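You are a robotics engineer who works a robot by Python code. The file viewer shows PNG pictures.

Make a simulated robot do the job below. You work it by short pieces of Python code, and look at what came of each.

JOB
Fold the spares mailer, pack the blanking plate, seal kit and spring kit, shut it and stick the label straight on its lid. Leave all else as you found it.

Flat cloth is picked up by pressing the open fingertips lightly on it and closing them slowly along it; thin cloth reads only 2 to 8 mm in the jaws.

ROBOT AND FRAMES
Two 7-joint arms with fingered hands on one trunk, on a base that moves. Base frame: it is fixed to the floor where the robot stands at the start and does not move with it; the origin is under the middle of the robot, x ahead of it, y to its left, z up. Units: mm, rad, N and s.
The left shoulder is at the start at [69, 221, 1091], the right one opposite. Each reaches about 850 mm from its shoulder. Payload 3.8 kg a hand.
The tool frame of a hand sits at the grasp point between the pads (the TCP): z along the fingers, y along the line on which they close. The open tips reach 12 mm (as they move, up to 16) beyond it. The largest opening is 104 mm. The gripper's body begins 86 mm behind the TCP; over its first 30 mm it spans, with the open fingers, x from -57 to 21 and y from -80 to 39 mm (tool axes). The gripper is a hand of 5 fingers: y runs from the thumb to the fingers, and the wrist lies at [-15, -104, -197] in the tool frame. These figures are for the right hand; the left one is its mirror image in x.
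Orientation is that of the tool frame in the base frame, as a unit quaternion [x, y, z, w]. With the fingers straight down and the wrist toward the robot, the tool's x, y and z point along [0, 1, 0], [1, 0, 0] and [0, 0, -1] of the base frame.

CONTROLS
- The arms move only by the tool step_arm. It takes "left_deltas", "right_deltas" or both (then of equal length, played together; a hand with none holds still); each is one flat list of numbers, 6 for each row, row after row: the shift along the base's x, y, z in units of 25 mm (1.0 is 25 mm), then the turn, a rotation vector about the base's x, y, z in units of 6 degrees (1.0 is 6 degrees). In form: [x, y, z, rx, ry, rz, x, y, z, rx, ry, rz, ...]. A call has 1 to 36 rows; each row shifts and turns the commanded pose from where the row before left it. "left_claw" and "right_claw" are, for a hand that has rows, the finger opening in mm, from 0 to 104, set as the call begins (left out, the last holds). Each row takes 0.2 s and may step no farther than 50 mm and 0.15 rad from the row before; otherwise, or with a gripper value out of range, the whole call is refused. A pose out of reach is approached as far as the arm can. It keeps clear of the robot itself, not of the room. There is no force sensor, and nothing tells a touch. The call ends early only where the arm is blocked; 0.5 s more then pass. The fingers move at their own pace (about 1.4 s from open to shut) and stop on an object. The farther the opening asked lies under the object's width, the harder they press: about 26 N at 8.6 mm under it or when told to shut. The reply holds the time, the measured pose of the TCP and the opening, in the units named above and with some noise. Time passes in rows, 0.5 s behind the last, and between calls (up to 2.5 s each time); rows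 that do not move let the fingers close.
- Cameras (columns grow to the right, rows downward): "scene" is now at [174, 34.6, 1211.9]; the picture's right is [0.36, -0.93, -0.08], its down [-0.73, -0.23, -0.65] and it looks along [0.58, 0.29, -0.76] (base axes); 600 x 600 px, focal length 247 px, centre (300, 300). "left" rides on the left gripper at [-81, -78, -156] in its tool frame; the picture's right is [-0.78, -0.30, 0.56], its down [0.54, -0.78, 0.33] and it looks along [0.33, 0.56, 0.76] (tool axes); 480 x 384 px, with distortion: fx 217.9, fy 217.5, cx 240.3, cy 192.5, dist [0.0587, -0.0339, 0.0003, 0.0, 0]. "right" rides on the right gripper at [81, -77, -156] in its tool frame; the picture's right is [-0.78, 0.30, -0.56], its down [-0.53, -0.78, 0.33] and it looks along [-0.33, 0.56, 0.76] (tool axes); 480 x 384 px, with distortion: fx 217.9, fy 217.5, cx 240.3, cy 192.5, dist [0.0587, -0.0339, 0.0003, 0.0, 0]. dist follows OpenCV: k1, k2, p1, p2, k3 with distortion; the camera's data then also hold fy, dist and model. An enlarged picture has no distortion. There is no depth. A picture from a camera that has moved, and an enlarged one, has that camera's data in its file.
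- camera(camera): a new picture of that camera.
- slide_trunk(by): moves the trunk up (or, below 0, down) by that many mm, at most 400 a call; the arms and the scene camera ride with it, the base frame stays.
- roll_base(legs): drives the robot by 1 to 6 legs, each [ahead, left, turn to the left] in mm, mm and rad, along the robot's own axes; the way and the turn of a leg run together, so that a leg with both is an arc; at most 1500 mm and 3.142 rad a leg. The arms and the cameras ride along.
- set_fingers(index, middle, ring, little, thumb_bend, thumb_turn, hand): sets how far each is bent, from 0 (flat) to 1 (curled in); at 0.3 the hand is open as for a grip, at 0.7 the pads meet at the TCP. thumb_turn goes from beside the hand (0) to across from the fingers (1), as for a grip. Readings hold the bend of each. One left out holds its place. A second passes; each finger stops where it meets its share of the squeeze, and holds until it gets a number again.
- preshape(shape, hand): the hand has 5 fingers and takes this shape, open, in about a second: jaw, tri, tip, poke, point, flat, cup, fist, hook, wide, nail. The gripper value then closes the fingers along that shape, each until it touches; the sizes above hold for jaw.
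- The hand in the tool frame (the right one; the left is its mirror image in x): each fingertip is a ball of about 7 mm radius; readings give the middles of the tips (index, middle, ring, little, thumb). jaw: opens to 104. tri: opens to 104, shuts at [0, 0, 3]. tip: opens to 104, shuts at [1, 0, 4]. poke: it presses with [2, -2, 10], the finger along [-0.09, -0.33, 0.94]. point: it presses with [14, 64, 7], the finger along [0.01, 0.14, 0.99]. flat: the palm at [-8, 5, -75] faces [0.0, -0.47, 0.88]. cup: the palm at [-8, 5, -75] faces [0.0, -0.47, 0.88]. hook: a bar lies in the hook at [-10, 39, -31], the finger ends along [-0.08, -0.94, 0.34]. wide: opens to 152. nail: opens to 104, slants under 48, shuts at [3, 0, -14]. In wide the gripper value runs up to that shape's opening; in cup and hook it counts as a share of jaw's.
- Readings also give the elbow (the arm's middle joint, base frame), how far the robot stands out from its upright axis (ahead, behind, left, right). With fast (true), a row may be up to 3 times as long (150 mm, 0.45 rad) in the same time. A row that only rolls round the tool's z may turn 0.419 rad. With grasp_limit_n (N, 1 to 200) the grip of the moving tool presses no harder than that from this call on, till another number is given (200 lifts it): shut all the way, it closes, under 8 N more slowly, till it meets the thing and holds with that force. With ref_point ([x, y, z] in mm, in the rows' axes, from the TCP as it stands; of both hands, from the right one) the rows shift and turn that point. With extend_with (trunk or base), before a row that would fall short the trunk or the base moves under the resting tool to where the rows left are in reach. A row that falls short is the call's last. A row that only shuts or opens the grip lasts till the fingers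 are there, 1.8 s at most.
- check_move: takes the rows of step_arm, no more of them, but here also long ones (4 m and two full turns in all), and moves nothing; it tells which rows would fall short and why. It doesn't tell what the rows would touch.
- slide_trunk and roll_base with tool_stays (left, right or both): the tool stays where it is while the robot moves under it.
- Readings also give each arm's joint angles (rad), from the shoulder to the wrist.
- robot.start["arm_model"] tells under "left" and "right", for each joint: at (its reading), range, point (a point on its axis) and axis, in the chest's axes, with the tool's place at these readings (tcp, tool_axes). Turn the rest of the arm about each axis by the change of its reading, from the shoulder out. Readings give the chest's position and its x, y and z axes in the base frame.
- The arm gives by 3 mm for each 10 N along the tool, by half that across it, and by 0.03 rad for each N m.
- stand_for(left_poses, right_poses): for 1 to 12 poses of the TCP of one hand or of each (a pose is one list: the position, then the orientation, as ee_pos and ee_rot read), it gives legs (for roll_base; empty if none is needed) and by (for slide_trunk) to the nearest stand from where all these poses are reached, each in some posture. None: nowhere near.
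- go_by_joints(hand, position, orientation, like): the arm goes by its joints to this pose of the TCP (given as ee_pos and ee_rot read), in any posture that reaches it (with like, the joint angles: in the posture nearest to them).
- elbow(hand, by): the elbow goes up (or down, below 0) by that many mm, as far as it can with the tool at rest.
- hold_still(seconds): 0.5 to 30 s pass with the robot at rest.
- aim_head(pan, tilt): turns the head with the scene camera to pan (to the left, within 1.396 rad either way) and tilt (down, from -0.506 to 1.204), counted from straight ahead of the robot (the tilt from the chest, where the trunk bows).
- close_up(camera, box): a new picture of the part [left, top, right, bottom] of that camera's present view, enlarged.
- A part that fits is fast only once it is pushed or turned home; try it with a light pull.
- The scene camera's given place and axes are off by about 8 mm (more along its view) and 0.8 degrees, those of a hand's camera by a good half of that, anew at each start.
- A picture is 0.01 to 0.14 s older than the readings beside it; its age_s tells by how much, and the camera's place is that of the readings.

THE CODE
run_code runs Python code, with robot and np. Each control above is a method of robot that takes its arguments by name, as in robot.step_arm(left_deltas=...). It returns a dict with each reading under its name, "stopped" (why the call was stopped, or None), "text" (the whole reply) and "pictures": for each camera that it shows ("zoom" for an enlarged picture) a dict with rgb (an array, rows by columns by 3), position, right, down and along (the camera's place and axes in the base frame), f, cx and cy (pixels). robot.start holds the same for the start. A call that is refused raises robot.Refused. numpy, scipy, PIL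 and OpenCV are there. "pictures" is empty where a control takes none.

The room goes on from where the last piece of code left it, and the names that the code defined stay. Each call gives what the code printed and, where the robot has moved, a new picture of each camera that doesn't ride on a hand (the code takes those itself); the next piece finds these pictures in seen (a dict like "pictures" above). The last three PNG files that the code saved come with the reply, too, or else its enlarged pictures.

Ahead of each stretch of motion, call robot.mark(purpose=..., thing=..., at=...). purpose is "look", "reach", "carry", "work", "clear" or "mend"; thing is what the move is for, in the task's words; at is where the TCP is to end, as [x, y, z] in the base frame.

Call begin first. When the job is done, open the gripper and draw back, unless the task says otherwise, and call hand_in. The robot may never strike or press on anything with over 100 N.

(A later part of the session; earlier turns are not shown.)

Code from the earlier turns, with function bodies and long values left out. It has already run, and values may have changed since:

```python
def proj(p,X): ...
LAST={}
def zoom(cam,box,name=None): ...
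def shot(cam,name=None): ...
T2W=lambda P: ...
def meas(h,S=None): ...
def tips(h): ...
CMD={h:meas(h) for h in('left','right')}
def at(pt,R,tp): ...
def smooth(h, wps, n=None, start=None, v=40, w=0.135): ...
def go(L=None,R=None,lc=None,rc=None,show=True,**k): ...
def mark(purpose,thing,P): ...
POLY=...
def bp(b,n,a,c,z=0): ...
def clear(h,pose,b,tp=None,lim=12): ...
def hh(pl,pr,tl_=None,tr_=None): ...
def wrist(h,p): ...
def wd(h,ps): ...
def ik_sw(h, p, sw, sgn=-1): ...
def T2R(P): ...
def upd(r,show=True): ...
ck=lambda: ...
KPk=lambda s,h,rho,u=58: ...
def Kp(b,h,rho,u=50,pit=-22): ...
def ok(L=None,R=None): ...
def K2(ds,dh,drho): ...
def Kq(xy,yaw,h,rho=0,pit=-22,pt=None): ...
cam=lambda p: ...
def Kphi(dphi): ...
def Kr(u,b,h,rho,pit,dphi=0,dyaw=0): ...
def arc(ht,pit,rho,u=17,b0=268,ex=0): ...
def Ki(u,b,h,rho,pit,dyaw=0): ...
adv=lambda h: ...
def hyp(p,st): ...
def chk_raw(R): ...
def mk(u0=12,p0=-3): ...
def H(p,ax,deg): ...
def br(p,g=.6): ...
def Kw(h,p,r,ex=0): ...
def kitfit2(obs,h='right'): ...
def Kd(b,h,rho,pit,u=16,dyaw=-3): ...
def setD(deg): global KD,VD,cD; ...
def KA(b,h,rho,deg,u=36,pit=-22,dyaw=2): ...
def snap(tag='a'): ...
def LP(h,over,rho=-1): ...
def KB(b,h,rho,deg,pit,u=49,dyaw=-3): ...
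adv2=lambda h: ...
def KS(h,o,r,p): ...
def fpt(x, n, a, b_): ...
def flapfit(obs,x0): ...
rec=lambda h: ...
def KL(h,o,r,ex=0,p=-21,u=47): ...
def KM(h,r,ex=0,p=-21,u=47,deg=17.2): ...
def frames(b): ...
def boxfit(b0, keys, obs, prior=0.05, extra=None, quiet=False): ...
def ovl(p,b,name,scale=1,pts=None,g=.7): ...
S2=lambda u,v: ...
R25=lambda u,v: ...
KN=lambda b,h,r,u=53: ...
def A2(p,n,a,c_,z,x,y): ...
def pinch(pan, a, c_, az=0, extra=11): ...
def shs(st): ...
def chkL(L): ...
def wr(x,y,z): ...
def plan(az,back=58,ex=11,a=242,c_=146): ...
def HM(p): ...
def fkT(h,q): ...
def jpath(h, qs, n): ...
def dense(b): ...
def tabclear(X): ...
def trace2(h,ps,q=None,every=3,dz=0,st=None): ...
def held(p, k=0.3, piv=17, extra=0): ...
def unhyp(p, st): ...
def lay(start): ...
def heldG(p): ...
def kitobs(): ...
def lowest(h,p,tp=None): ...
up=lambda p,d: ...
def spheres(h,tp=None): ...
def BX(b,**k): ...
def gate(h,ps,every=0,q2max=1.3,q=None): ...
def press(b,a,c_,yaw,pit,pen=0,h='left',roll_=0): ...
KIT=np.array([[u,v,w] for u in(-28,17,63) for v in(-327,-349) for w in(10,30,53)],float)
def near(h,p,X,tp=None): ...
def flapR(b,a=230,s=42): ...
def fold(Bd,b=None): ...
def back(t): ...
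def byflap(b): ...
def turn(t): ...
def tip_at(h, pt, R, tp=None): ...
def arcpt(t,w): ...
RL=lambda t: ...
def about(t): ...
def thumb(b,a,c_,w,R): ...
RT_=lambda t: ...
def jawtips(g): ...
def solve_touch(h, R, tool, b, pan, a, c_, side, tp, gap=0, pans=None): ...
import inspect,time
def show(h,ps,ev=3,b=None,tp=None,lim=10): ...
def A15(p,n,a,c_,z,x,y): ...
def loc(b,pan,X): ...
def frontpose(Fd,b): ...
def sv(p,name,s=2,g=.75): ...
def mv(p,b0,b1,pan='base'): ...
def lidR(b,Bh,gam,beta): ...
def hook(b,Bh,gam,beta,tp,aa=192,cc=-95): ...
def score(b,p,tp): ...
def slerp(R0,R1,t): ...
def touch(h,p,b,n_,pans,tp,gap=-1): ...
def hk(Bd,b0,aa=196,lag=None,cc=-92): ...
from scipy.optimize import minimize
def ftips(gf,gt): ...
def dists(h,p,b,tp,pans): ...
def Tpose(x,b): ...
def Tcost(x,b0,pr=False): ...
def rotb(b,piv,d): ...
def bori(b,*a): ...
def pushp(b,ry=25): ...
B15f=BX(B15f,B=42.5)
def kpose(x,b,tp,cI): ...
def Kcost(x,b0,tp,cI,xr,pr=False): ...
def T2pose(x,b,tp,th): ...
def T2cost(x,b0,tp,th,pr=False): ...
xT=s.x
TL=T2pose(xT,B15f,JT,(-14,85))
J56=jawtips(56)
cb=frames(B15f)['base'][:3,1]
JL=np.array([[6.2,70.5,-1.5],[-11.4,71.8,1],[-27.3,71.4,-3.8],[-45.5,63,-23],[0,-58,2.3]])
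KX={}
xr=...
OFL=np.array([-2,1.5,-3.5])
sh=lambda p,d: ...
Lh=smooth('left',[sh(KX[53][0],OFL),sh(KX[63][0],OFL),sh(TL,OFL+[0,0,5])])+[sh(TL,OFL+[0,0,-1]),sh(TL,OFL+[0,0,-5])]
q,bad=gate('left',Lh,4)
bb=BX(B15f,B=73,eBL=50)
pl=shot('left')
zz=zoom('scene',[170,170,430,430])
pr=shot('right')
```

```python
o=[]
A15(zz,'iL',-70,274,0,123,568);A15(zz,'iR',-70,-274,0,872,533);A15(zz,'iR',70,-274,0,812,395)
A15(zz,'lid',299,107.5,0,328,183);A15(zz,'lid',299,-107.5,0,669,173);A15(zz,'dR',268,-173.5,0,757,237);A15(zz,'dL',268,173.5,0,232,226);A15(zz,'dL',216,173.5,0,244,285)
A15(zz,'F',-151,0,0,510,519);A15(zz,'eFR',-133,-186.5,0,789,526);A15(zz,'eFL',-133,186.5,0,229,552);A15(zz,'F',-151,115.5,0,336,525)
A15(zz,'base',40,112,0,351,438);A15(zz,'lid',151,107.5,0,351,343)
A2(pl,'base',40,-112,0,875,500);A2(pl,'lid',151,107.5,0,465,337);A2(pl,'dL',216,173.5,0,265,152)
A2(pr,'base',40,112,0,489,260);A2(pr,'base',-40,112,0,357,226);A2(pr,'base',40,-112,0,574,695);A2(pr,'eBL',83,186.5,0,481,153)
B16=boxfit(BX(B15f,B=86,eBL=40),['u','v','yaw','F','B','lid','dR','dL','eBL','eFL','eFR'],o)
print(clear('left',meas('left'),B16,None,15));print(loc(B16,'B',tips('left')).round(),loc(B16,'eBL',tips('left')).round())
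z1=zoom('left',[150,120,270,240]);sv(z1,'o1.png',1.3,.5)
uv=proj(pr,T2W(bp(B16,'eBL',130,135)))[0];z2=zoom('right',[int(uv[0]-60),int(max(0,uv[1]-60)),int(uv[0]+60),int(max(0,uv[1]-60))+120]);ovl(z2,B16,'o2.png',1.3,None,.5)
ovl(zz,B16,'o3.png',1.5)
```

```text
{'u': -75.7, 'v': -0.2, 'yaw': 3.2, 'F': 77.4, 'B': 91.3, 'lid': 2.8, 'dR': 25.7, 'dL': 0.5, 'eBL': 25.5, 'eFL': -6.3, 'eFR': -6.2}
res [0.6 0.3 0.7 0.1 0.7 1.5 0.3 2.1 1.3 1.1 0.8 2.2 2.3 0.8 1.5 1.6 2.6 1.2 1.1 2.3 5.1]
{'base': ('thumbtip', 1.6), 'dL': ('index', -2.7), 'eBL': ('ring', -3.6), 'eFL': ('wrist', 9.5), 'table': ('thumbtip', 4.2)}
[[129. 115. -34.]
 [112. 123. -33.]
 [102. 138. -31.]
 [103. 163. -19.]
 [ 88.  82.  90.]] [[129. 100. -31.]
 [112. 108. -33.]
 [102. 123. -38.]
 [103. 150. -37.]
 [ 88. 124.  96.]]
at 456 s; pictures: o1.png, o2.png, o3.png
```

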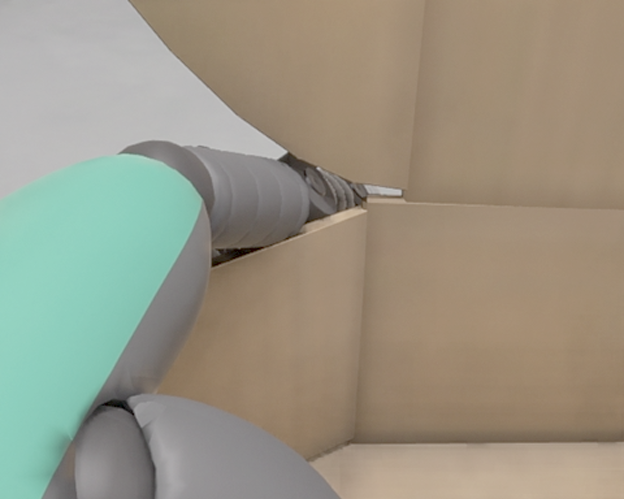

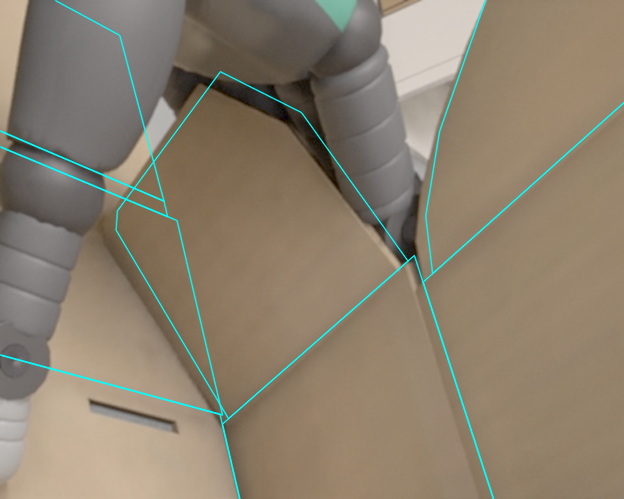

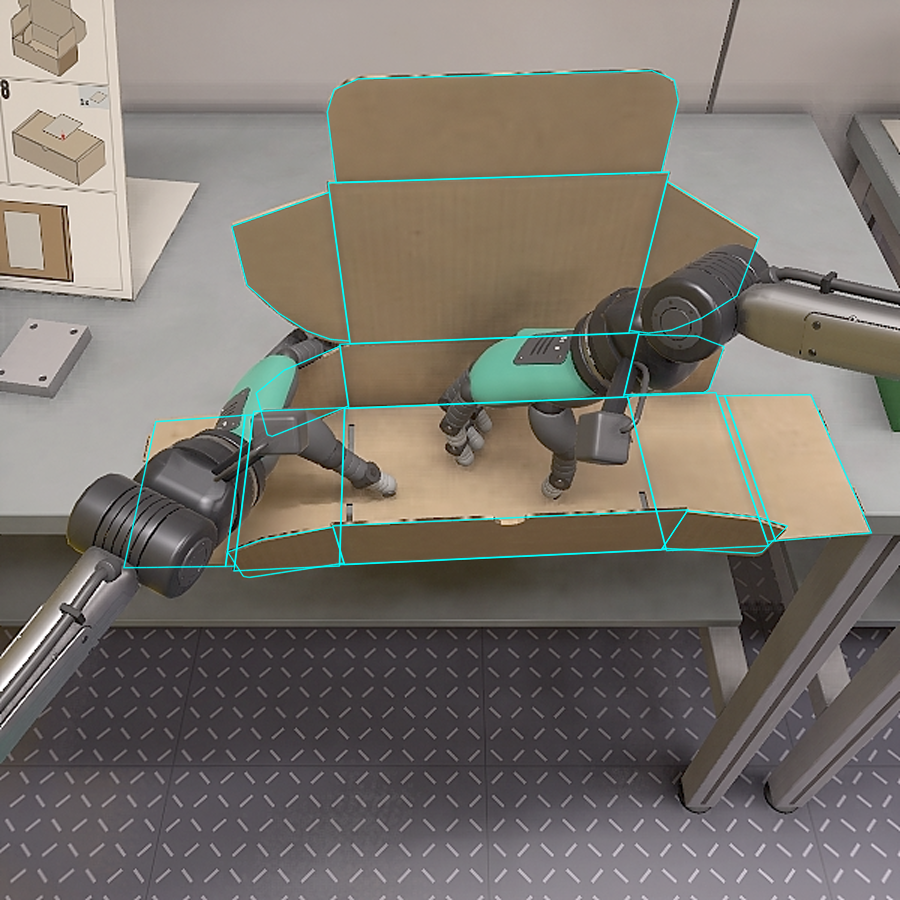

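```python
B16=BX(B16,B=92,lid=2,eBL=30)
def other_sph(h):
    oh='left' if h=='right' else 'right';n,X,r=spheres(oh);p=meas(oh);return X@p[1].T+p[0],r
def pushcost(x,h,tp,b,idx,tgt,pan,xr,OS,want,pr=False,extra=None,digits=None):
    m=np.array([-1,1,1]) if h=='left' else 1
    p=at(tgt,bori(b,*x[:3]),tp[idx]*m)
    n,X,r,D=dists(h,p,b,tp,list(POLY));c={}
    own=np.array([k.startswith(digits) for k in n])
    for k,d in D.items():
        if k in pan:
            c[k+'*']=d[own].min()+want+.5;c[k]=d[~own].min()
        else: c[k]=d.min()
    c['table']=np.min(np.where(X[:,0]>-113,X[:,2],np.hypot(X[:,0]+113,np.maximum(X[:,2],0)))-r)
    c['hand']=(np.linalg.norm(X[:,None]-OS[0][None],axis=2)-r[:,None]-OS[1][None]).min()-15
    W=T2R(wrist(h,p));c['reach']=(595-wd(h,[p])[0])/4+want;c['torso']=(np.hypot(W[0]-20,max(abs(W[1])-60,0))-215)/4+want
    pen=sum(max(0,want-v)**2 for v in c.values())+(extra(p,n,X) if extra else 0)
    if pr: print(np.round(x),{k:round(float(v)) for k,v in c.items() if v<want+4},'wrist',W.round());return p
    return pen+np.sum(((x-xr)*.08)**2)
def optpose(h,tp,b,idx,tgt,pan,xr,digits,want=10,extra=None,x0=None):
    OS=other_sph(h);xr=np.array(xr,float)
    s=minimize(pushcost,xr if x0 is None else x0,args=(h,tp,b,idx,tgt,pan,xr,OS,want,False,extra,digits),method='L-BFGS-B',options=dict(eps=.3,maxiter=25))
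    return pushcost(s.x,h,tp,b,idx,tgt,pan,xr,OS,want,True,extra,digits),s.x
FING=('index','middle','ring','little');J45=jawtips(45)
EB={};t0=time.time()
for e,Bd,xr in[(0,92,(0,12,45)),(25,92,(0,12,42)),(50,92,(5,12,40)),(75,90,(10,12,38)),(100,85,(15,12,36)),(120,79,(20,10,36)),(135,76,(25,10,36))]:
    b=BX(B16,B=Bd,eBR=e);print(e,end=' ');EB[e]=optpose('right',J45,b,0,bp(b,'eBR',76+40,-115.5-46,-8.5),['eBR'],xr,FING)+(b,)
    print('    ',loc(b,'eBR',J45@EB[e][0][1].T+EB[e][0][0]).round().tolist())
print(time.time()-t0)
```

```text
0 [ 0. 12. 45.] {'eBR*': 10, 'table': 14} wrist [ 458. -351.  988.]
     [[116.0, -162.0, -9.0], [104.0, -173.0, -11.0], [95.0, -188.0, -13.0], [95.0, -209.0, -13.0], [102.0, -166.0, 50.0]]
25 [ 0. 12. 42.] {'eBR*': 10, 'oR': 12, 'sR': 13, 'iR': 13} wrist [ 436. -345.  995.]
     [[116.0, -162.0, -9.0], [104.0, -172.0, -16.0], [97.0, -184.0, -24.0], [98.0, -204.0, -33.0], [102.0, -191.0, 42.0]]
50 [ 5. 12. 40.] {'eBR*': 10, 'oR': 12} wrist [ 430. -345.  999.]
     [[116.0, -162.0, -8.0], [105.0, -167.0, -20.0], [98.0, -174.0, -34.0], [99.0, -187.0, -51.0], [103.0, -212.0, 21.0]]
75 [10. 12. 38.] {'eBR*': 11} wrist [ 431. -336. 1005.]
     [[116.0, -162.0, -8.0], [105.0, -160.0, -22.0], [99.0, -159.0, -37.0], [101.0, -162.0, -58.0], [101.0, -220.0, -9.0]]
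100 [15. 12. 36.] {'dR': 11, 'eBR*': 11} wrist [ 442. -322. 1014.]
     [[116.0, -161.0, -9.0], [106.0, -153.0, -20.0], [101.0, -144.0, -33.0], [105.0, -136.0, -52.0], [96.0, -210.0, -38.0]]
120 [16. 12. 37.] {'dR': 10, 'eBR*': 11} wrist [ 455. -310. 1016.]
     [[116.0, -162.0, -9.0], [107.0, -149.0, -15.0], [102.0, -135.0, -24.0], [106.0, -121.0, -39.0], [91.0, -194.0, -52.0]]
135 [13. 15. 35.] {'B': 10, 'dR': 10, 'eBR*': 10} wrist [ 442. -288. 1014.]
     [[116.0, -161.0, -8.0], [108.0, -147.0, -12.0], [104.0, -132.0, -18.0], [108.0, -115.0, -31.0], [86.0, -184.0, -56.0]]
7.849501132965088
at 456 s; pictures: none, as the robot has not moved
```

```python
ab,cb=frames(B16)['base'][:3,0],frames(B16)['base'][:3,1]
OFR=np.array([-1.5,-1,0.])
E0=EB[0][0];P0=CMD['right']
wps=[sh(P0,[-6,-4,34]),(P0[0]+[-12,-70,75],slerp(P0[1],E0[1],.35)),(E0[0]-ab*45-cb*62+[0,0,35],slerp(P0[1],E0[1],.85)),sh(E0,ab*10-cb*48+[0,0,6]),sh(E0,ab*10-cb*4)]
Ra=smooth('right',wps)
for i,p in enumerate(Ra): print(i,p[0].round(),clear('right',p,B16,J56 if i<4 else J45,14),near('right',p,KIT,J45)[1],hh(meas('left'),p,None,J45)[2])
Re=smooth('right',[EB[e][0] for e in(0,25,50,75,100,120,135)],n=12,start=Ra[-1])
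q,bad=gate('right',Ra+Re,4);ok(None,Ra+Re)
```

```text
0 [-86. -17.  41.] {'lid': ('little', 10.8)} 247.1 60
1 [-89. -30.  60.] {'lid': ('little', 10.8)} 238.5 82
2 [-91. -52.  74.] {'lid': ('little', 11.9)} 222.3 109
3 [-92. -76.  81.] {'lid': ('little', 13.8)} 199.5 136
4 [ -91. -103.   81.] {'dR': ('little', 3.2)} 172.6 163
5 [ -87. -142.   79.] {'dR': ('ring', -4.2)} 136.5 201
6 [ -79. -182.   77.] {'dR': ('index', 11.4)} 98.2 242
7 [ -68. -214.   74.] {} 67.5 277
8 [ -55. -229.   69.] {} 49.2 296
9 [ -21. -224.   54.] {} 30.0 297
10 [   1. -209.   38.] {} 14.7 282
11 [  -1. -169.   34.] {'eBR': ('indextip', 10.7), 'table': ('littletip', 13.9)} 38.4 243
   0 [ 122.   67. -155.  154.  144.  -70.  -27.] elbow [-342. -349.  322.] wd [487.]
   4 [ 108.  102. -141.  170.  174.  -52.  -23.] elbow [-415. -424.  331.] wd [455.]
   8 [  77.  111. -111.  141.  245.  -52.  -67.] elbow [-459. -440.  311.] wd [511.]
   12 [  77.   90. -115.  128.  247.  -35.  -60.] elbow [-425. -401.  272.] wd [533.]
   16 [  80.  100. -125.  146.  239.  -30.  -56.] elbow [-439. -421.  292.] wd [503.]
   20 [  91.   95. -133.  145.  230.  -38.  -53.] elbow [-419. -411.  297.] wd [504.]
   23 [  97.   93. -144.  150.  221.  -22.  -42.] elbow [-409. -407.  301.] wd [495.]
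right end q [  97.   93. -144.  150.  221.  -22.  -42.] bad []
check 24 rows: every row is in reach
right fingertips at the last pose, as now bent (base frame): [[678.0, -122.0, 897.0], [688.0, -133.0, 889.0], [699.0, -145.0, 882.0], [711.0, -160.0, 884.0], [624.0, -164.0, 876.0]]
at 456 s; pictures: scene
```

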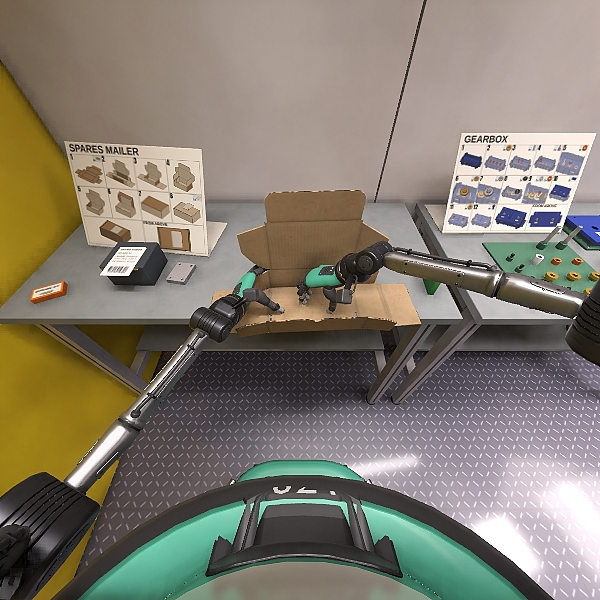

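```python
EF={}
for e,Fd,xr in[(-6,78,(0,32,22)),(20,92,(5,32,22)),(50,92,(15,32,22)),(80,85,(28,30,22)),(105,76,(40,28,20)),(122,71,(48,26,18)),(135,68,(52,25,16))]:
    b=BX(B16,B=86,eBR=70,F=Fd,eFR=e);print(e,end=' ');EF[e]=optpose('right',J45,b,4,bp(b,'eFR',-76-24,-115.5-50,-8.5),['eFR'],xr,('thumb',))+(b,)
J60=jawtips(60);RL={}
for (o_,s_,i_),aa,rho,xr in[((0,0,0),-58,112,(-62,20,80)),((14,0,0),-50,115,(-62,20,72)),((30,0,0),-42,120,(-64,14,60)),((50,0,0),-36,124,(-66,6,48)),((70,0,0),-32,126,(-70,0,40)),((90,0,0),-30,128,(-74,-6,34)),((91,30,0),-28,130,(-78,-12,32)),((91,60,0),-26,130,(-82,-18,30)),((91,90,0),-25,128,(-86,-24,28))]:
    b=BX(B16,B=80 if o_<91 else 88,eBR=max(70,o_-2),F=78,eFR=max(70,o_-2),oR=o_,sR=s_,iR=i_);print((o_,s_,i_),end=' ')
    RL[(o_,s_,i_)]=optpose('right',J60,b,4,bp(b,'iR',aa,-119-rho,-8.5),['iR'],xr,('thumb',),want=8)+(b,)
```

```text
-6 [ 0. 32. 22.] {'eFR*': 10} wrist [ 277. -297.  985.]
20 [ 5. 32. 22.] {'eFR*': 10} wrist [ 314. -309.  988.]
50 [11. 47. 20.] {'eBR': 10, 'eFR*': 10} wrist [ 324. -312.  946.]
80 [19. 28. 24.] {'eBR': -3, 'eFR*': 10} wrist [ 392. -307. 1002.]
105 [42. 28. 19.] {'eBR': 10, 'eFR*': 10} wrist [ 436. -305. 1015.]
122 [48. 26. 18.] {'eFR*': 10} wrist [ 447. -291. 1023.]
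135 [52. 25. 16.] {'eFR*': 10} wrist [ 446. -278. 1028.]
(0, 0, 0) [-63.  38.  83.] {'iR*': 8, 'table': 0} wrist [ 268. -315.  810.]
(14, 0, 0) [-59.  25.  85.] {'iR*': 8, 'table': 8} wrist [ 278. -328.  846.]
(30, 0, 0) [-65.  15.  55.] {'iR*': 0, 'iR': 12} wrist [ 291. -260.  985.]
(50, 0, 0) [-58.   2.  37.] {'iR*': 0, 'iR': 9} wrist [ 341. -255. 1089.]
(70, 0, 0) [-58. -11.  49.] {'iR*': 8} wrist [ 337. -261. 1097.]
(90, 0, 0) [-72. -10.  35.] {'iR*': 8} wrist [ 360. -169. 1144.]
(91, 30, 0) [-78. -12.  32.] {'iR*': 8} wrist [ 369. -129. 1149.]
(91, 60, 0) [-82. -18.  30.] {'iR*': 8} wrist [ 379. -115. 1138.]
(91, 90, 0) [-85. -19.  27.] {'eFR': 9, 'oR': 8, 'iR*': 8} wrist [ 388. -103. 1117.]
at 456 s; pictures: none, as the robot has not moved
```

```python
J16=jawtips(16);EF={}
for e,Fd,xr in[(-6,78,(0,36,20)),(20,92,(5,32,22)),(50,92,(12,28,24)),(80,85,(22,24,26)),(105,76,(34,20,26)),(122,71,(42,18,26)),(135,68,(46,16,26))]:
    b=BX(B16,B=86,eBR=-5,F=Fd,eFR=e);print(e,end=' ');EF[e]=optpose('right',J16,b,0,bp(b,'eFR',-76-28,-115.5-48,-8.5),['eFR'],xr,FING+('thumb',))+(b,)
    print('     ',clear('right',EF[e][0],BX(b,eBR=70),J16,8),loc(b,'base',J16@EF[e][0][1].T+EF[e][0][0]).round().tolist())
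wps=[sh(P0,[-10,-4,36]),(P0[0]+[-32,-70,92],slerp(P0[1],E0[1],.35)),(E0[0]-ab*75-cb*52+[0,0,52],slerp(P0[1],E0[1],.85)),sh(E0,-ab*15-cb*44+[0,0,20]),sh(E0,ab*10-cb*30+[0,0,8]),sh(E0,ab*8-cb*3)]
Ra=smooth('right',wps)
for i,p in enumerate(Ra): print(i,p[0].round(),clear('right',p,B16,J56 if i<4 else J45,14),near('right',p,KIT,J45)[1])
Re=smooth('right',[EB[e][0] for e in(0,25,50,75,100,120,135)],n=12,start=Ra[-1])
rest=smooth('right',[EB[75][0],sh(EF[-6][0],[-20,-50,0])]+[v[0] for v in EF.values()]+[EF[50][0],sh(EF[-6][0],[-30,-30,0])]+[v[0] for v in RL.values()],start=Re[-1])
for sw in(35,50,65):
    q0,c0,el=ik_sw('right',P0,sw);print('sw',sw,q0.round(2),el.round());gate('right',Ra+Re+rest,9,q=q0)
```

```text
-6 [-7. 17. 13.] {'eFR*': 4} wrist [ 254. -250. 1024.]
      {'eFR': ('index', -6.4)} [[-95.0, -162.0, 25.0], [-96.0, -179.0, 21.0], [-97.0, -196.0, 21.0], [-101.0, -213.0, 31.0], [-125.0, -165.0, 15.0]]
20 [-7. 32. 23.] {'eFR*': 9, 'oR': 10, 'sR': 12, 'iR': 12} wrist [ 256. -281.  964.]
      {'eFR': ('index', -1.1)} [[-67.0, -164.0, 28.0], [-65.0, -179.0, 22.0], [-65.0, -196.0, 20.0], [-69.0, -215.0, 26.0], [-93.0, -166.0, 10.0]]
50 [-8. 13. 23.] {'eFR*': 9, 'oR': 10, 'sR': 12, 'table': 12} wrist [ 315. -268. 1023.]
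      {'eFR': ('index', -1.2)} [[-44.0, -153.0, 27.0], [-44.0, -169.0, 20.0], [-45.0, -185.0, 18.0], [-48.0, -204.0, 25.0], [-74.0, -155.0, 18.0]]
80 [22. 22. 26.] {'eFR*': 10, 'oR': 10} wrist [ 376. -334.  998.]
      {'eFR': ('index', -0.3)} [[-33.0, -132.0, 32.0], [-25.0, -145.0, 25.0], [-16.0, -160.0, 22.0], [-10.0, -178.0, 27.0], [-57.0, -148.0, 19.0]]
105 [34. 20. 26.] {'eFR*': 10} wrist [ 414. -331. 1010.]
      {'eBR': ('ring', -2.0), 'eFR': ('indextip', -0.0)} [[-36.0, -111.0, 39.0], [-25.0, -122.0, 32.0], [-14.0, -135.0, 29.0], [-4.0, -151.0, 34.0], [-56.0, -132.0, 27.0]]
122 [42. 18. 26.] {'eFR*': 11} wrist [ 437. -323. 1018.]
      {'eBR': ('little', -3.7), 'eFR': ('indextip', 0.0)} [[-42.0, -97.0, 41.0], [-30.0, -107.0, 34.0], [-18.0, -118.0, 31.0], [-6.0, -132.0, 36.0], [-60.0, -121.0, 30.0]]
135 [46. 16. 26.] {'F': 12, 'eFR*': 11} wrist [ 445. -312. 1024.]
      {'eBR': ('little', 6.8), 'eFR': ('indextip', 0.0)} [[-49.0, -88.0, 41.0], [-37.0, -97.0, 34.0], [-24.0, -107.0, 31.0], [-10.0, -120.0, 36.0], [-66.0, -113.0, 31.0]]
0 [-91. -17.  43.] {} 250.0
1 [-100.  -31.   68.] {} 246.9
2 [-108.  -53.   88.] {} 233.6
3 [-112.  -79.   98.] {} 214.6
4 [-111. -109.   98.] {} 185.7
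5 [-107. -148.   96.] {'dR': ('ring', 12.3)} 148.0
6 [-101. -186.   93.] {} 110.7
7 [ -92. -214.   89.] {} 80.6
8 [ -79. -221.   84.] {} 62.2
9 [ -43. -215.   64.] {} 37.1
10 [  -5. -201.   46.] {'eBR': ('indextip', 10.1)} 24.0
11 [  -3. -168.   34.] {'eBR': ('indextip', 8.7), 'table': ('littletip', 13.9)} 39.5
sw 35 [ 0.5  0.3 -0.6  1.4  0.9 -1.2 -0.6] [-410. -259.  179.]
   0 [  54.   33.  -56.  156.   88. -127.  -54.] elbow [-412. -271.  181.] wd [482.]
   9 [  26.   42.   10.  140.  134. -105.  -30.] elbow [-482. -310.  163.] wd [512.]
   18 [  24.   37.   -5.  147.  124. -102.  -32.] elbow [-485. -293.  154.] wd [501.]
   27 [-25.  44.  11. 198.  88. -81.  -3.] elbow [-618. -316.  155.] wd [390.]
   36 [-17.  27.   1. 198.  56. -84.  14.] elbow [-598. -269.  134.] wd [390.]
   45 [  20.   58.  -26.  164.  142. -102.  -53.] elbow [-501. -343.  174.] wd [467.]
   54 [-57.  41.   8. 223.  33. -58.  37.] elbow [-698. -308.  180.] wd [327.]
   63 [-16.  44. -23. 133.  65.  79.  79.] elbow [-594. -307.  147.] wd [524.]
   72 [  4. -40.  33. 207. -21. -99.  65.] elbow [-540.  -85.  143.] wd [368.]
   80 [  15.  -40.  -10.  188.  -70. -156.  156.] elbow [-510.  -73.  153.] wd [414.]
right end q [  15.  -40.  -10.  188.  -70. -156.  156.] bad []
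sw 50 [ 0.7  0.4 -0.8  1.4  1.  -1.1 -0.5] [-392. -293.  206.]
   0 [  67.   49.  -79.  157.  103. -112.  -44.] elbow [-394. -308.  213.] wd [482.]
   9 [ 28.  69. -22. 140. 165. -80. -27.] elbow [-486. -372.  201.] wd [512.]
   18 [ 31.  65. -37. 147. 152. -77. -26.] elbow [-479. -358.  193.] wd [501.]
   27 [-24.  92. -17. 198.  84. -47.  44.] elbow [-591. -419.  234.] wd [390.]
   36 [-10.  71. -26. 198.  49. -63.  65.] elbow [-574. -375.  188.] wd [390.]
   45 [ 45.  91. -75. 164. 180. -68. -55.] elbow [-473. -408.  246.] wd [467.]
   54 [-57.  88. -10. 223. -10. -53. 118.] elbow [-653. -413.  244.] wd [327.]
   63 [-16.   7.  21. 133. -16.  71. 126.] elbow [-599. -216.  124.] wd [524.]
   72 [  -5.    3.   10.  207.  -16. -106.  111.] elbow [-566. -202.  122.] wd [368.]
   80 [  17.  -28.  -17.  188.  -60. -163.  165.] elbow [-504. -104.  142.] wd [414.]
right end q [  17.  -28.  -17.  188.  -60. -163.  165.] bad [(39, np.float64(0.0), np.float64(1.08), np.float64(0.61))]
sw 65 [ 0.8  0.5 -1.1  1.4  1.2 -0.9 -0.4] [-371. -317.  241.]
   0 [  86.   60. -106.  157.  118.  -97.  -35.] elbow [-374. -334.  252.] wd [482.]
   9 [ 43.  93. -60. 140. 202. -58. -37.] elbow [-476. -413.  251.] wd [512.]
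   18 [ 51.  87. -77. 147. 185. -53. -30.] elbow [-459. -399.  243.] wd [501.]
   27 [ -7. 118. -47. 198.  57. -31.  93.] elbow [-557. -454.  289.] wd [390.]
   36 [  9. 100. -58. 198.  30. -52. 113.] elbow [-537. -426.  245.] wd [390.]
   45 [ 168.   91. -241.  164.   50.   36.  134.] elbow [-374. -407.  407.] wd [467.]
   54 [ 13. 140. -97. 223. -50. -70. 205.] elbow [-547. -473.  343.] wd [327.]
   63 [  34.   90. -127.  136. -157. -127.  300.] elbow [-501. -402.  225.] wd [524.]
   72 [  16.   96.  -51.  207.    3. -113.  207.] elbow [-523. -420.  239.] wd [368.]
   80 [  47.   41.  -69.  188.    9. -180.  231.] elbow [-433. -289.  175.] wd [414.]
right end q [  47.   41.  -69.  188.    9. -180.  231.] bad [(26, np.float64(0.0), np.float64(1.18), np.float64(0.61)), (27, np.float64(0.0), np.float64(1.18), np.float64(0.6)), (39, np.float64(0.0), np.float64(1.18), np.float64(0.71)), (53, np.float64(0.0), np.float64(1.37), np.float64(0.21)), (54, np.float64(0.0), np.float64(1.4), np.float64(0.2)), (55, np.float64(0.0), np.float64(1.4), np.float64(0.3))]
at 456 s; pictures: none, as the robot has not moved
```

```python
mark('reach','spares mailer, back-right ear',Ra[-1][0])
r=robot.elbow(hand='right',by=-108);upd(r)
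q,bad=gate('right',Ra+Re,6);assert not bad;ok(None,Ra+Re)
go(None,Ra,rc=45)
print(LAST['left_fingertips'],tips('left').round(1))
zz=zoom('scene',[170,170,430,430]);ovl(zz,B16,'o1.png',1.5,tips('right'))
pr=shot('right');ovl(pr,B16,'o3.png',2,tips('right'))
```

```text
t 457.2 stopped None
  left [-40.7 101.   27.6] [ 16.7  15.1 -46.4] err [ 2.6  0.1 10.5] grip 117.0 elbow [-514.  338.  145.] q [ 14  35 -44 165  21 -42 101]
  right [-78.5  -9.7  14.1] [61.6  0.7  0.1] err [1.7 3.2 8.1] grip 56.0 elbow [-389. -290.  204.] q [  66   42  -79  144  102 -107  -51]
   0 [  66.   47.  -77.  156.  102. -113.  -44.] elbow [-396. -305.  210.] wd [483.]
   6 [ 20.  81. -22. 170. 153. -91. -28.] elbow [-508. -399.  219.] wd [454.]
   12 [ 36.  54. -29. 130. 154. -72. -25.] elbow [-463. -334.  184.] wd [531.]
   18 [ 30.  62. -34. 146. 149. -79. -26.] elbow [-480. -353.  189.] wd [501.]
   23 [ 35.  57. -41. 149. 136. -72. -18.] elbow [-468. -338.  184.] wd [496.]
right end q [ 35.  57. -41. 149. 136. -72. -18.] bad []
check 24 rows: every row is in reach
right fingertips at the last pose, as now bent (base frame): [[678.0, -122.0, 897.0], [688.0, -133.0, 889.0], [699.0, -145.0, 882.0], [711.0, -160.0, 883.0], [623.0, -165.0, 876.0]]
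t 460.7 stopped None
  left [-40.5  99.7  26.9] [ 16.6  14.6 -46.3] err [ 2.8 -1.1  9.8] grip 116.6 elbow [-509.  344.  143.] q [ 14  35 -44 166  22 -42 101]
  right [  -2.6 -167.8   29.6] [ 2.1 12.8 45.4] err [ 0.9 -0.2 -4.2] grip 43.1 elbow [-453. -324.  183.] q [ 38  50 -25 123 156 -73 -31]
[[-5.4, 71.5, -3.1], [11.4, 71.8, 1.0], [28.6, 70.9, -3.9], [46.1, 64.3, -24.3], [-2.8, -58.8, 1.8]] [[ 24.8 117.6  50.7]
 [ 26.2 127.   36.3]
 [ 23.2 142.2  27.3]
 [  9.1 166.   27.1]
 [-94.3  80.3  12.9]]
at 461 s; pictures: scene, o1.png, o3.png
```

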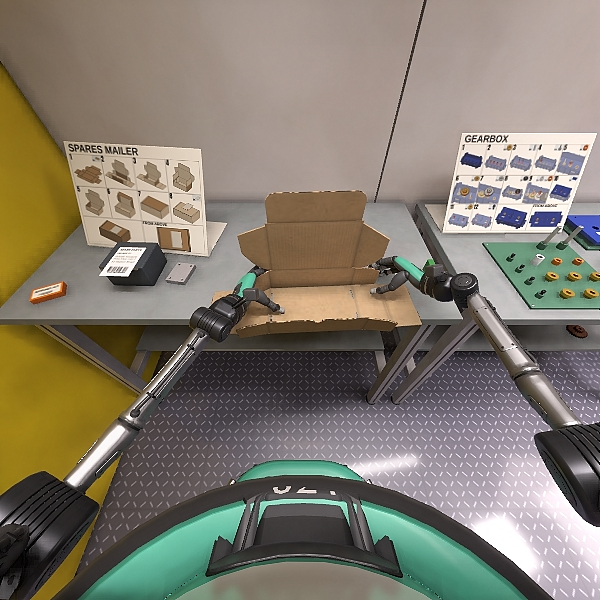

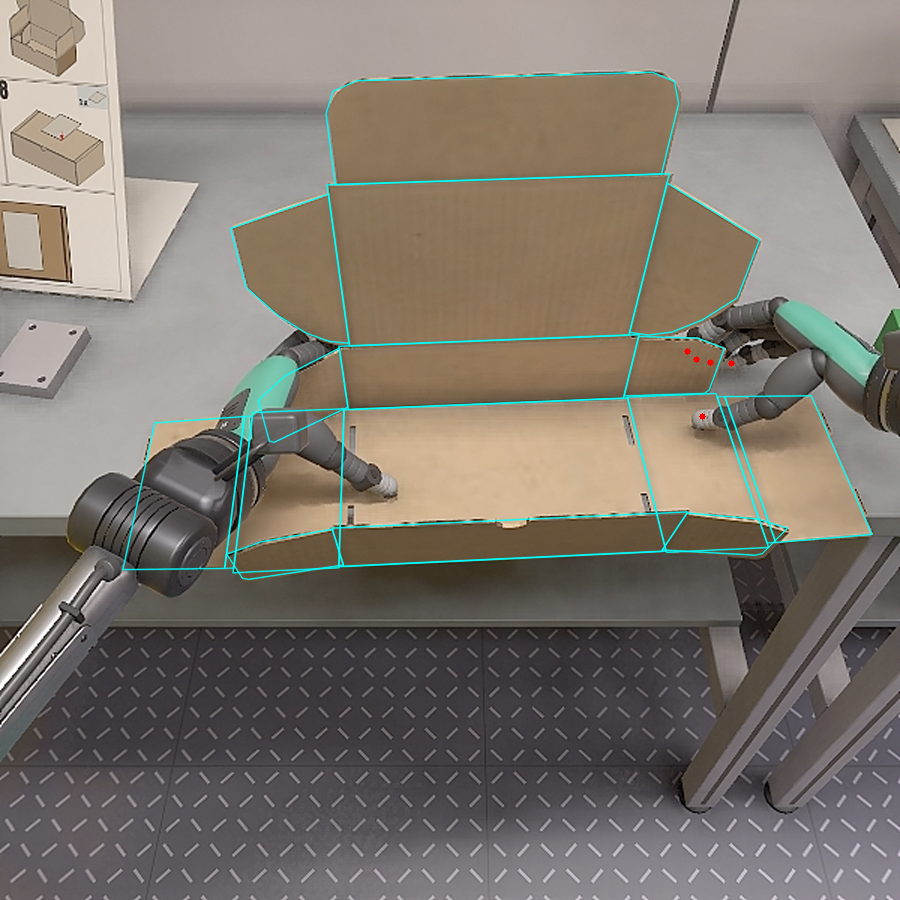

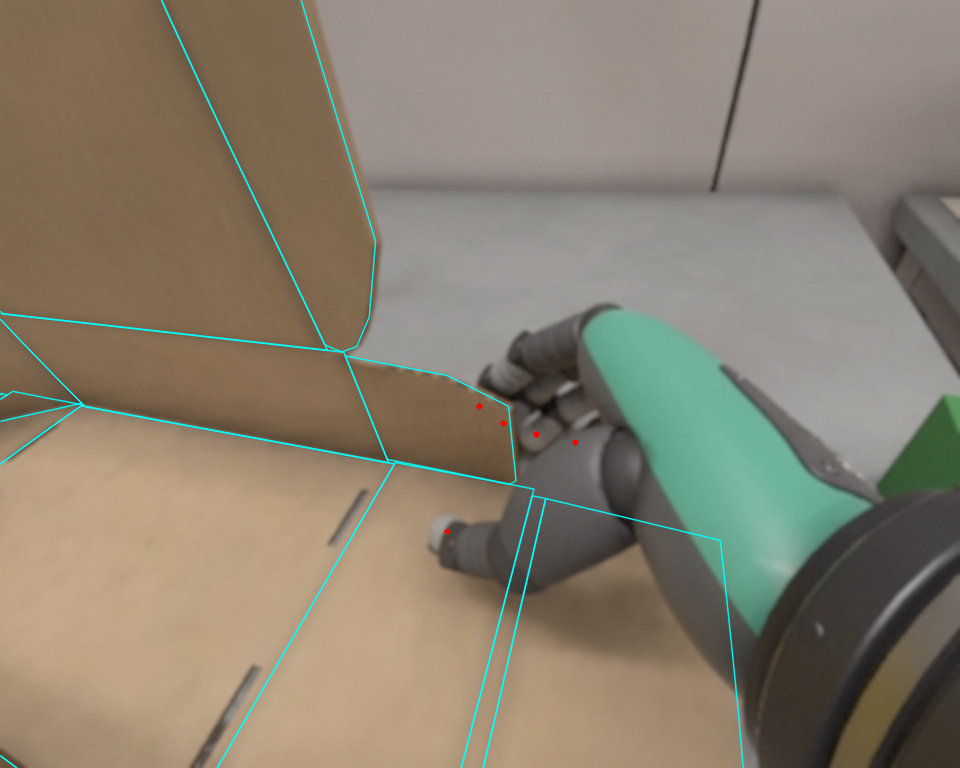

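```python
Re=smooth('right',[sh(EB[e][0],[-1,0,2]) for e in(0,25,50,75,100)],n=9)
mark('work','spares mailer, back-right ear',EB[135][0][0])
go(None,Re)
print(LAST['right_fingertips'])
bb=BX(B16,eBR=100,B=88)
zz=zoom('scene',[170,170,430,430]);ovl(zz,bb,'o1.png',1.5,tips('right'))
pr=shot('right');ovl(pr,bb,'o3.png',2,tips('right'))
pl=shot('left');ovl(pl,bb,'o2.png',2,tips('right'))
```

```text
t 463.0 stopped None
  left [-40.8  99.6  26.4] [ 16.6  14.6 -46.3] err [ 2.5 -1.2  9.3] grip 117.2 elbow [-509.  344.  143.] q [ 14  35 -44 166  22 -42 101]
  right [ -61.5 -130.4   36.8] [17.  12.8 36.3] err [ 0.9 -0.8 -3.7] grip 44.1 elbow [-476. -345.  186.] q [ 30  60 -33 148 146 -81 -28]
[[5.7, 26.5, 4.0], [-10.2, 28.9, 3.7], [-27.8, 31.3, 0.2], [-43.6, 32.3, -11.0], [0.3, -31.2, 3.0]]
at 463 s; pictures: scene, o1.png, o3.png, o2.png
```

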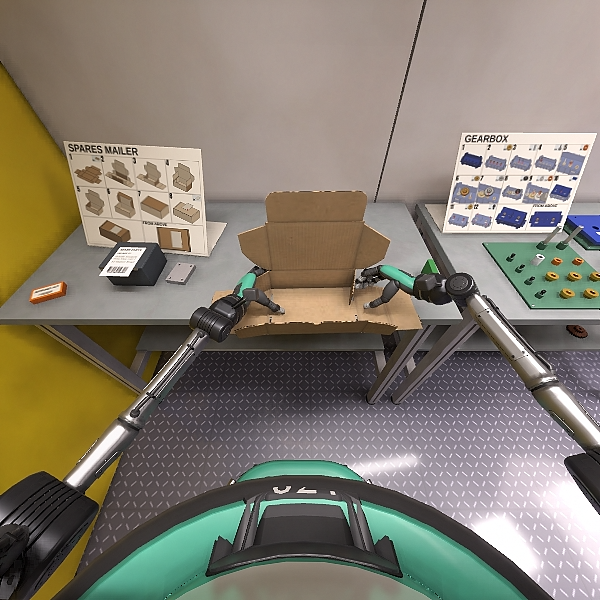

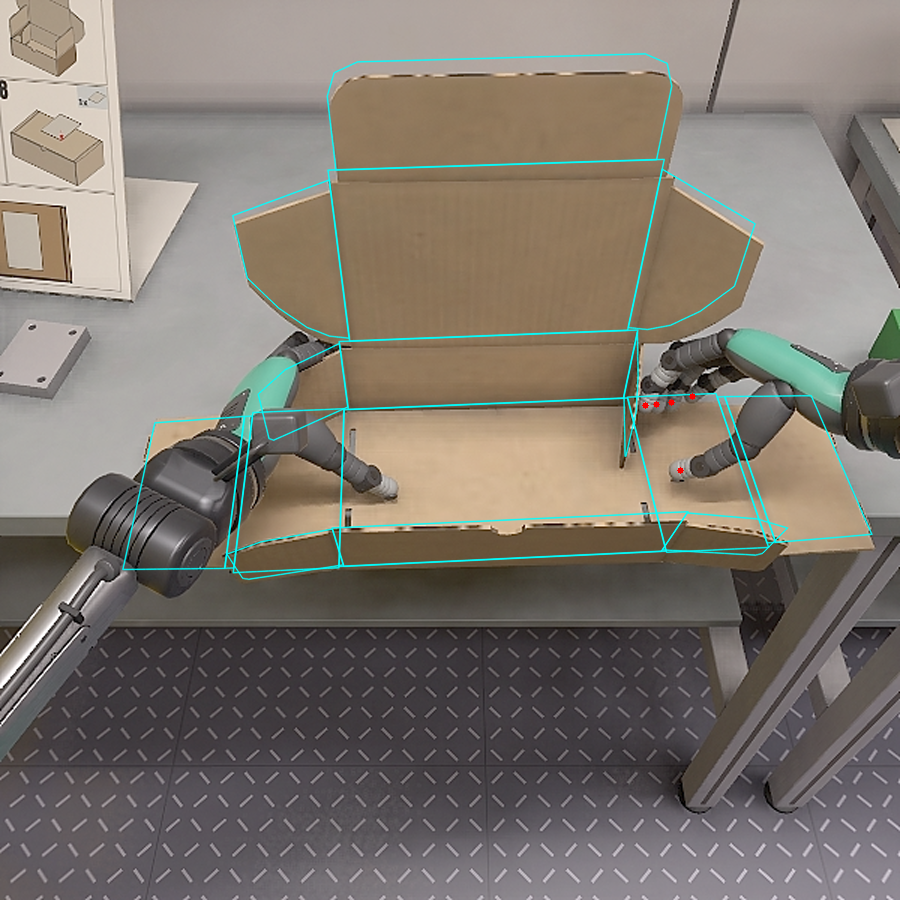

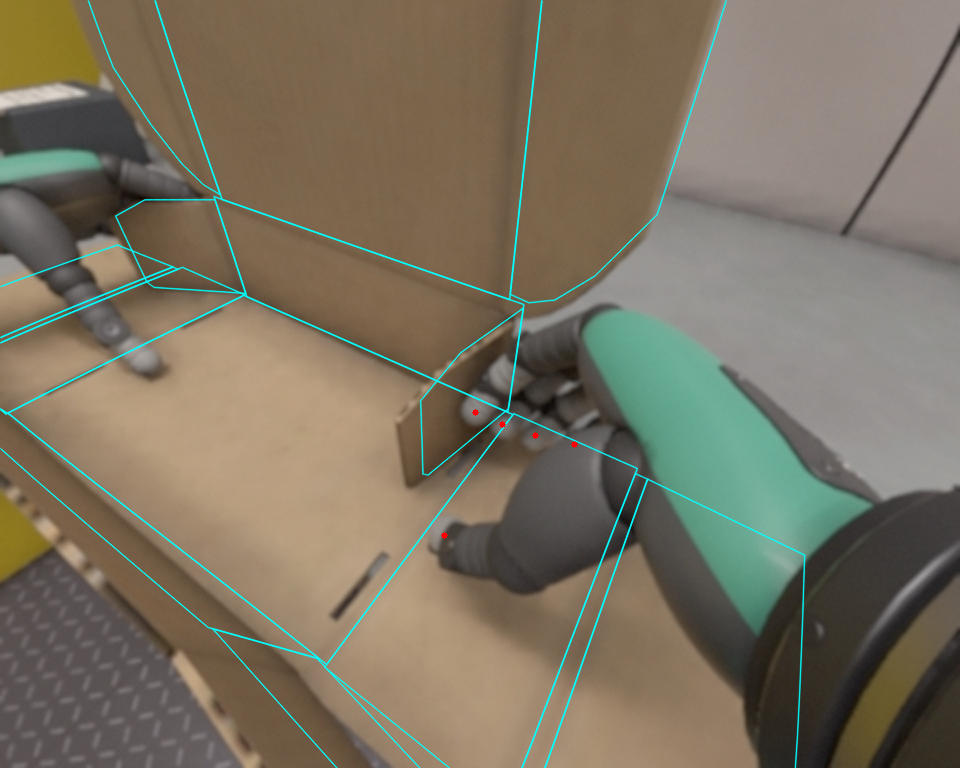

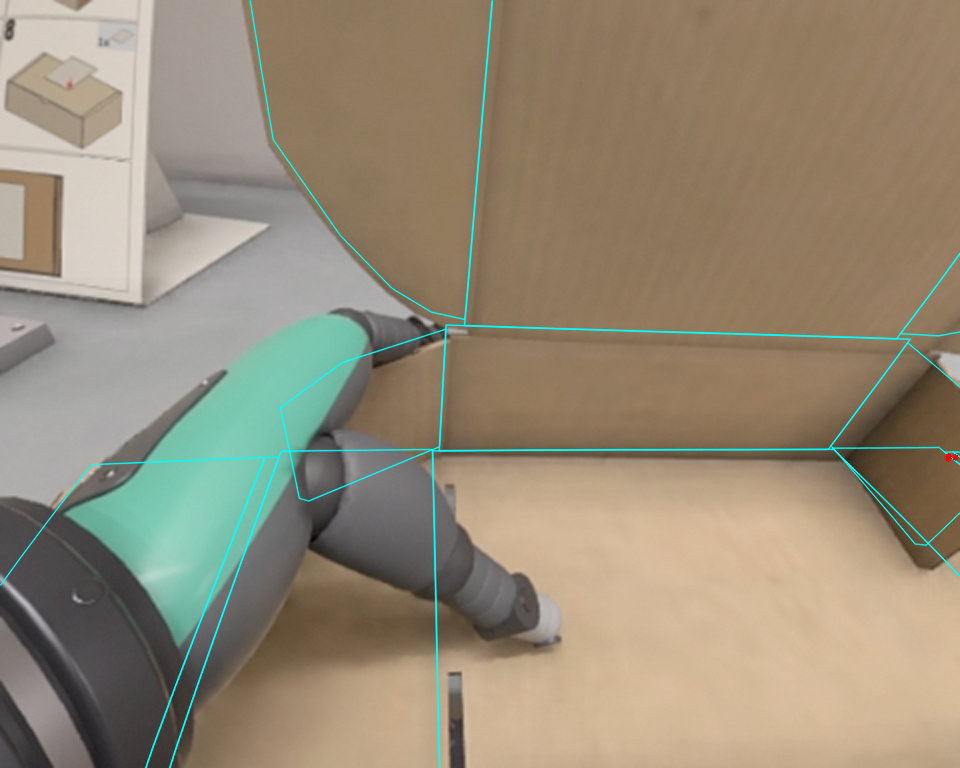

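```python
B17=BX(B16,yaw=1.7,u=-78.5,v=0,B=90,eBR=100)
ks=[]
for e,xr in[(114,(18,14,36)),(127,(18,17,35)),(139,(18,20,34))]:
    b=BX(B17,B=np.interp(e,[100,140],[90,85]),eBR=e);print(e,end=' ');ks.append(optpose('right',J45,b,0,bp(b,'eBR',76+38,-115.5-50,-8),['eBR'],xr,FING,want=7)[0])
Re=smooth('right',[sh(k,[-1,1,2]) for k in ks],n=5);q,bad=gate('right',Re);assert not bad
go(None,Re+[Re[-1]]*3)
print(LAST['right_fingertips'])
bb=BX(B17,eBR=138,B=85)
zz=zoom('scene',[170,170,430,430]);ovl(zz,bb,'o1.png',1.5,tips('right'))
pr=shot('right');ovl(pr,bb,'o3.png',2,tips('right'))
```

```text
114 [18. 14. 36.] {'eBR*': 7} wrist [ 432. -314. 1004.]
127 [16. 20. 36.] {'base': 9, 'eBR*': 7, 'oR': 11} wrist [ 420. -302.  988.]
139 [12. 23. 35.] {'base': 7, 'B': 8, 'eBR*': 7, 'table': 10} wrist [ 409. -283.  982.]
right end q [ 19.  51. -32. 156. 141. -60. -37.] bad []
t 464.7 stopped None
  left [-41.8 100.5  26.4] [ 16.8  14.5 -46.5] err [ 1.5 -0.3  9.3] grip 116.7 elbow [-511.  338.  140.] q [ 13  35 -44 166  21 -42 101]
  right [-60.2 -94.1  29.2] [12.9 23.9 35.2] err [ 0.9 -0.1 -3.5] grip 44.8 elbow [-501. -320.  161.] q [ 17  49 -30 156 143 -58 -41]
[[5.8, 30.5, 3.3], [-10.7, 28.3, 4.2], [-27.8, 31.3, 0.2], [-43.6, 32.3, -11.0], [0.3, -31.2, 3.0]]
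at 465 s; pictures: scene, o1.png, o3.png
```

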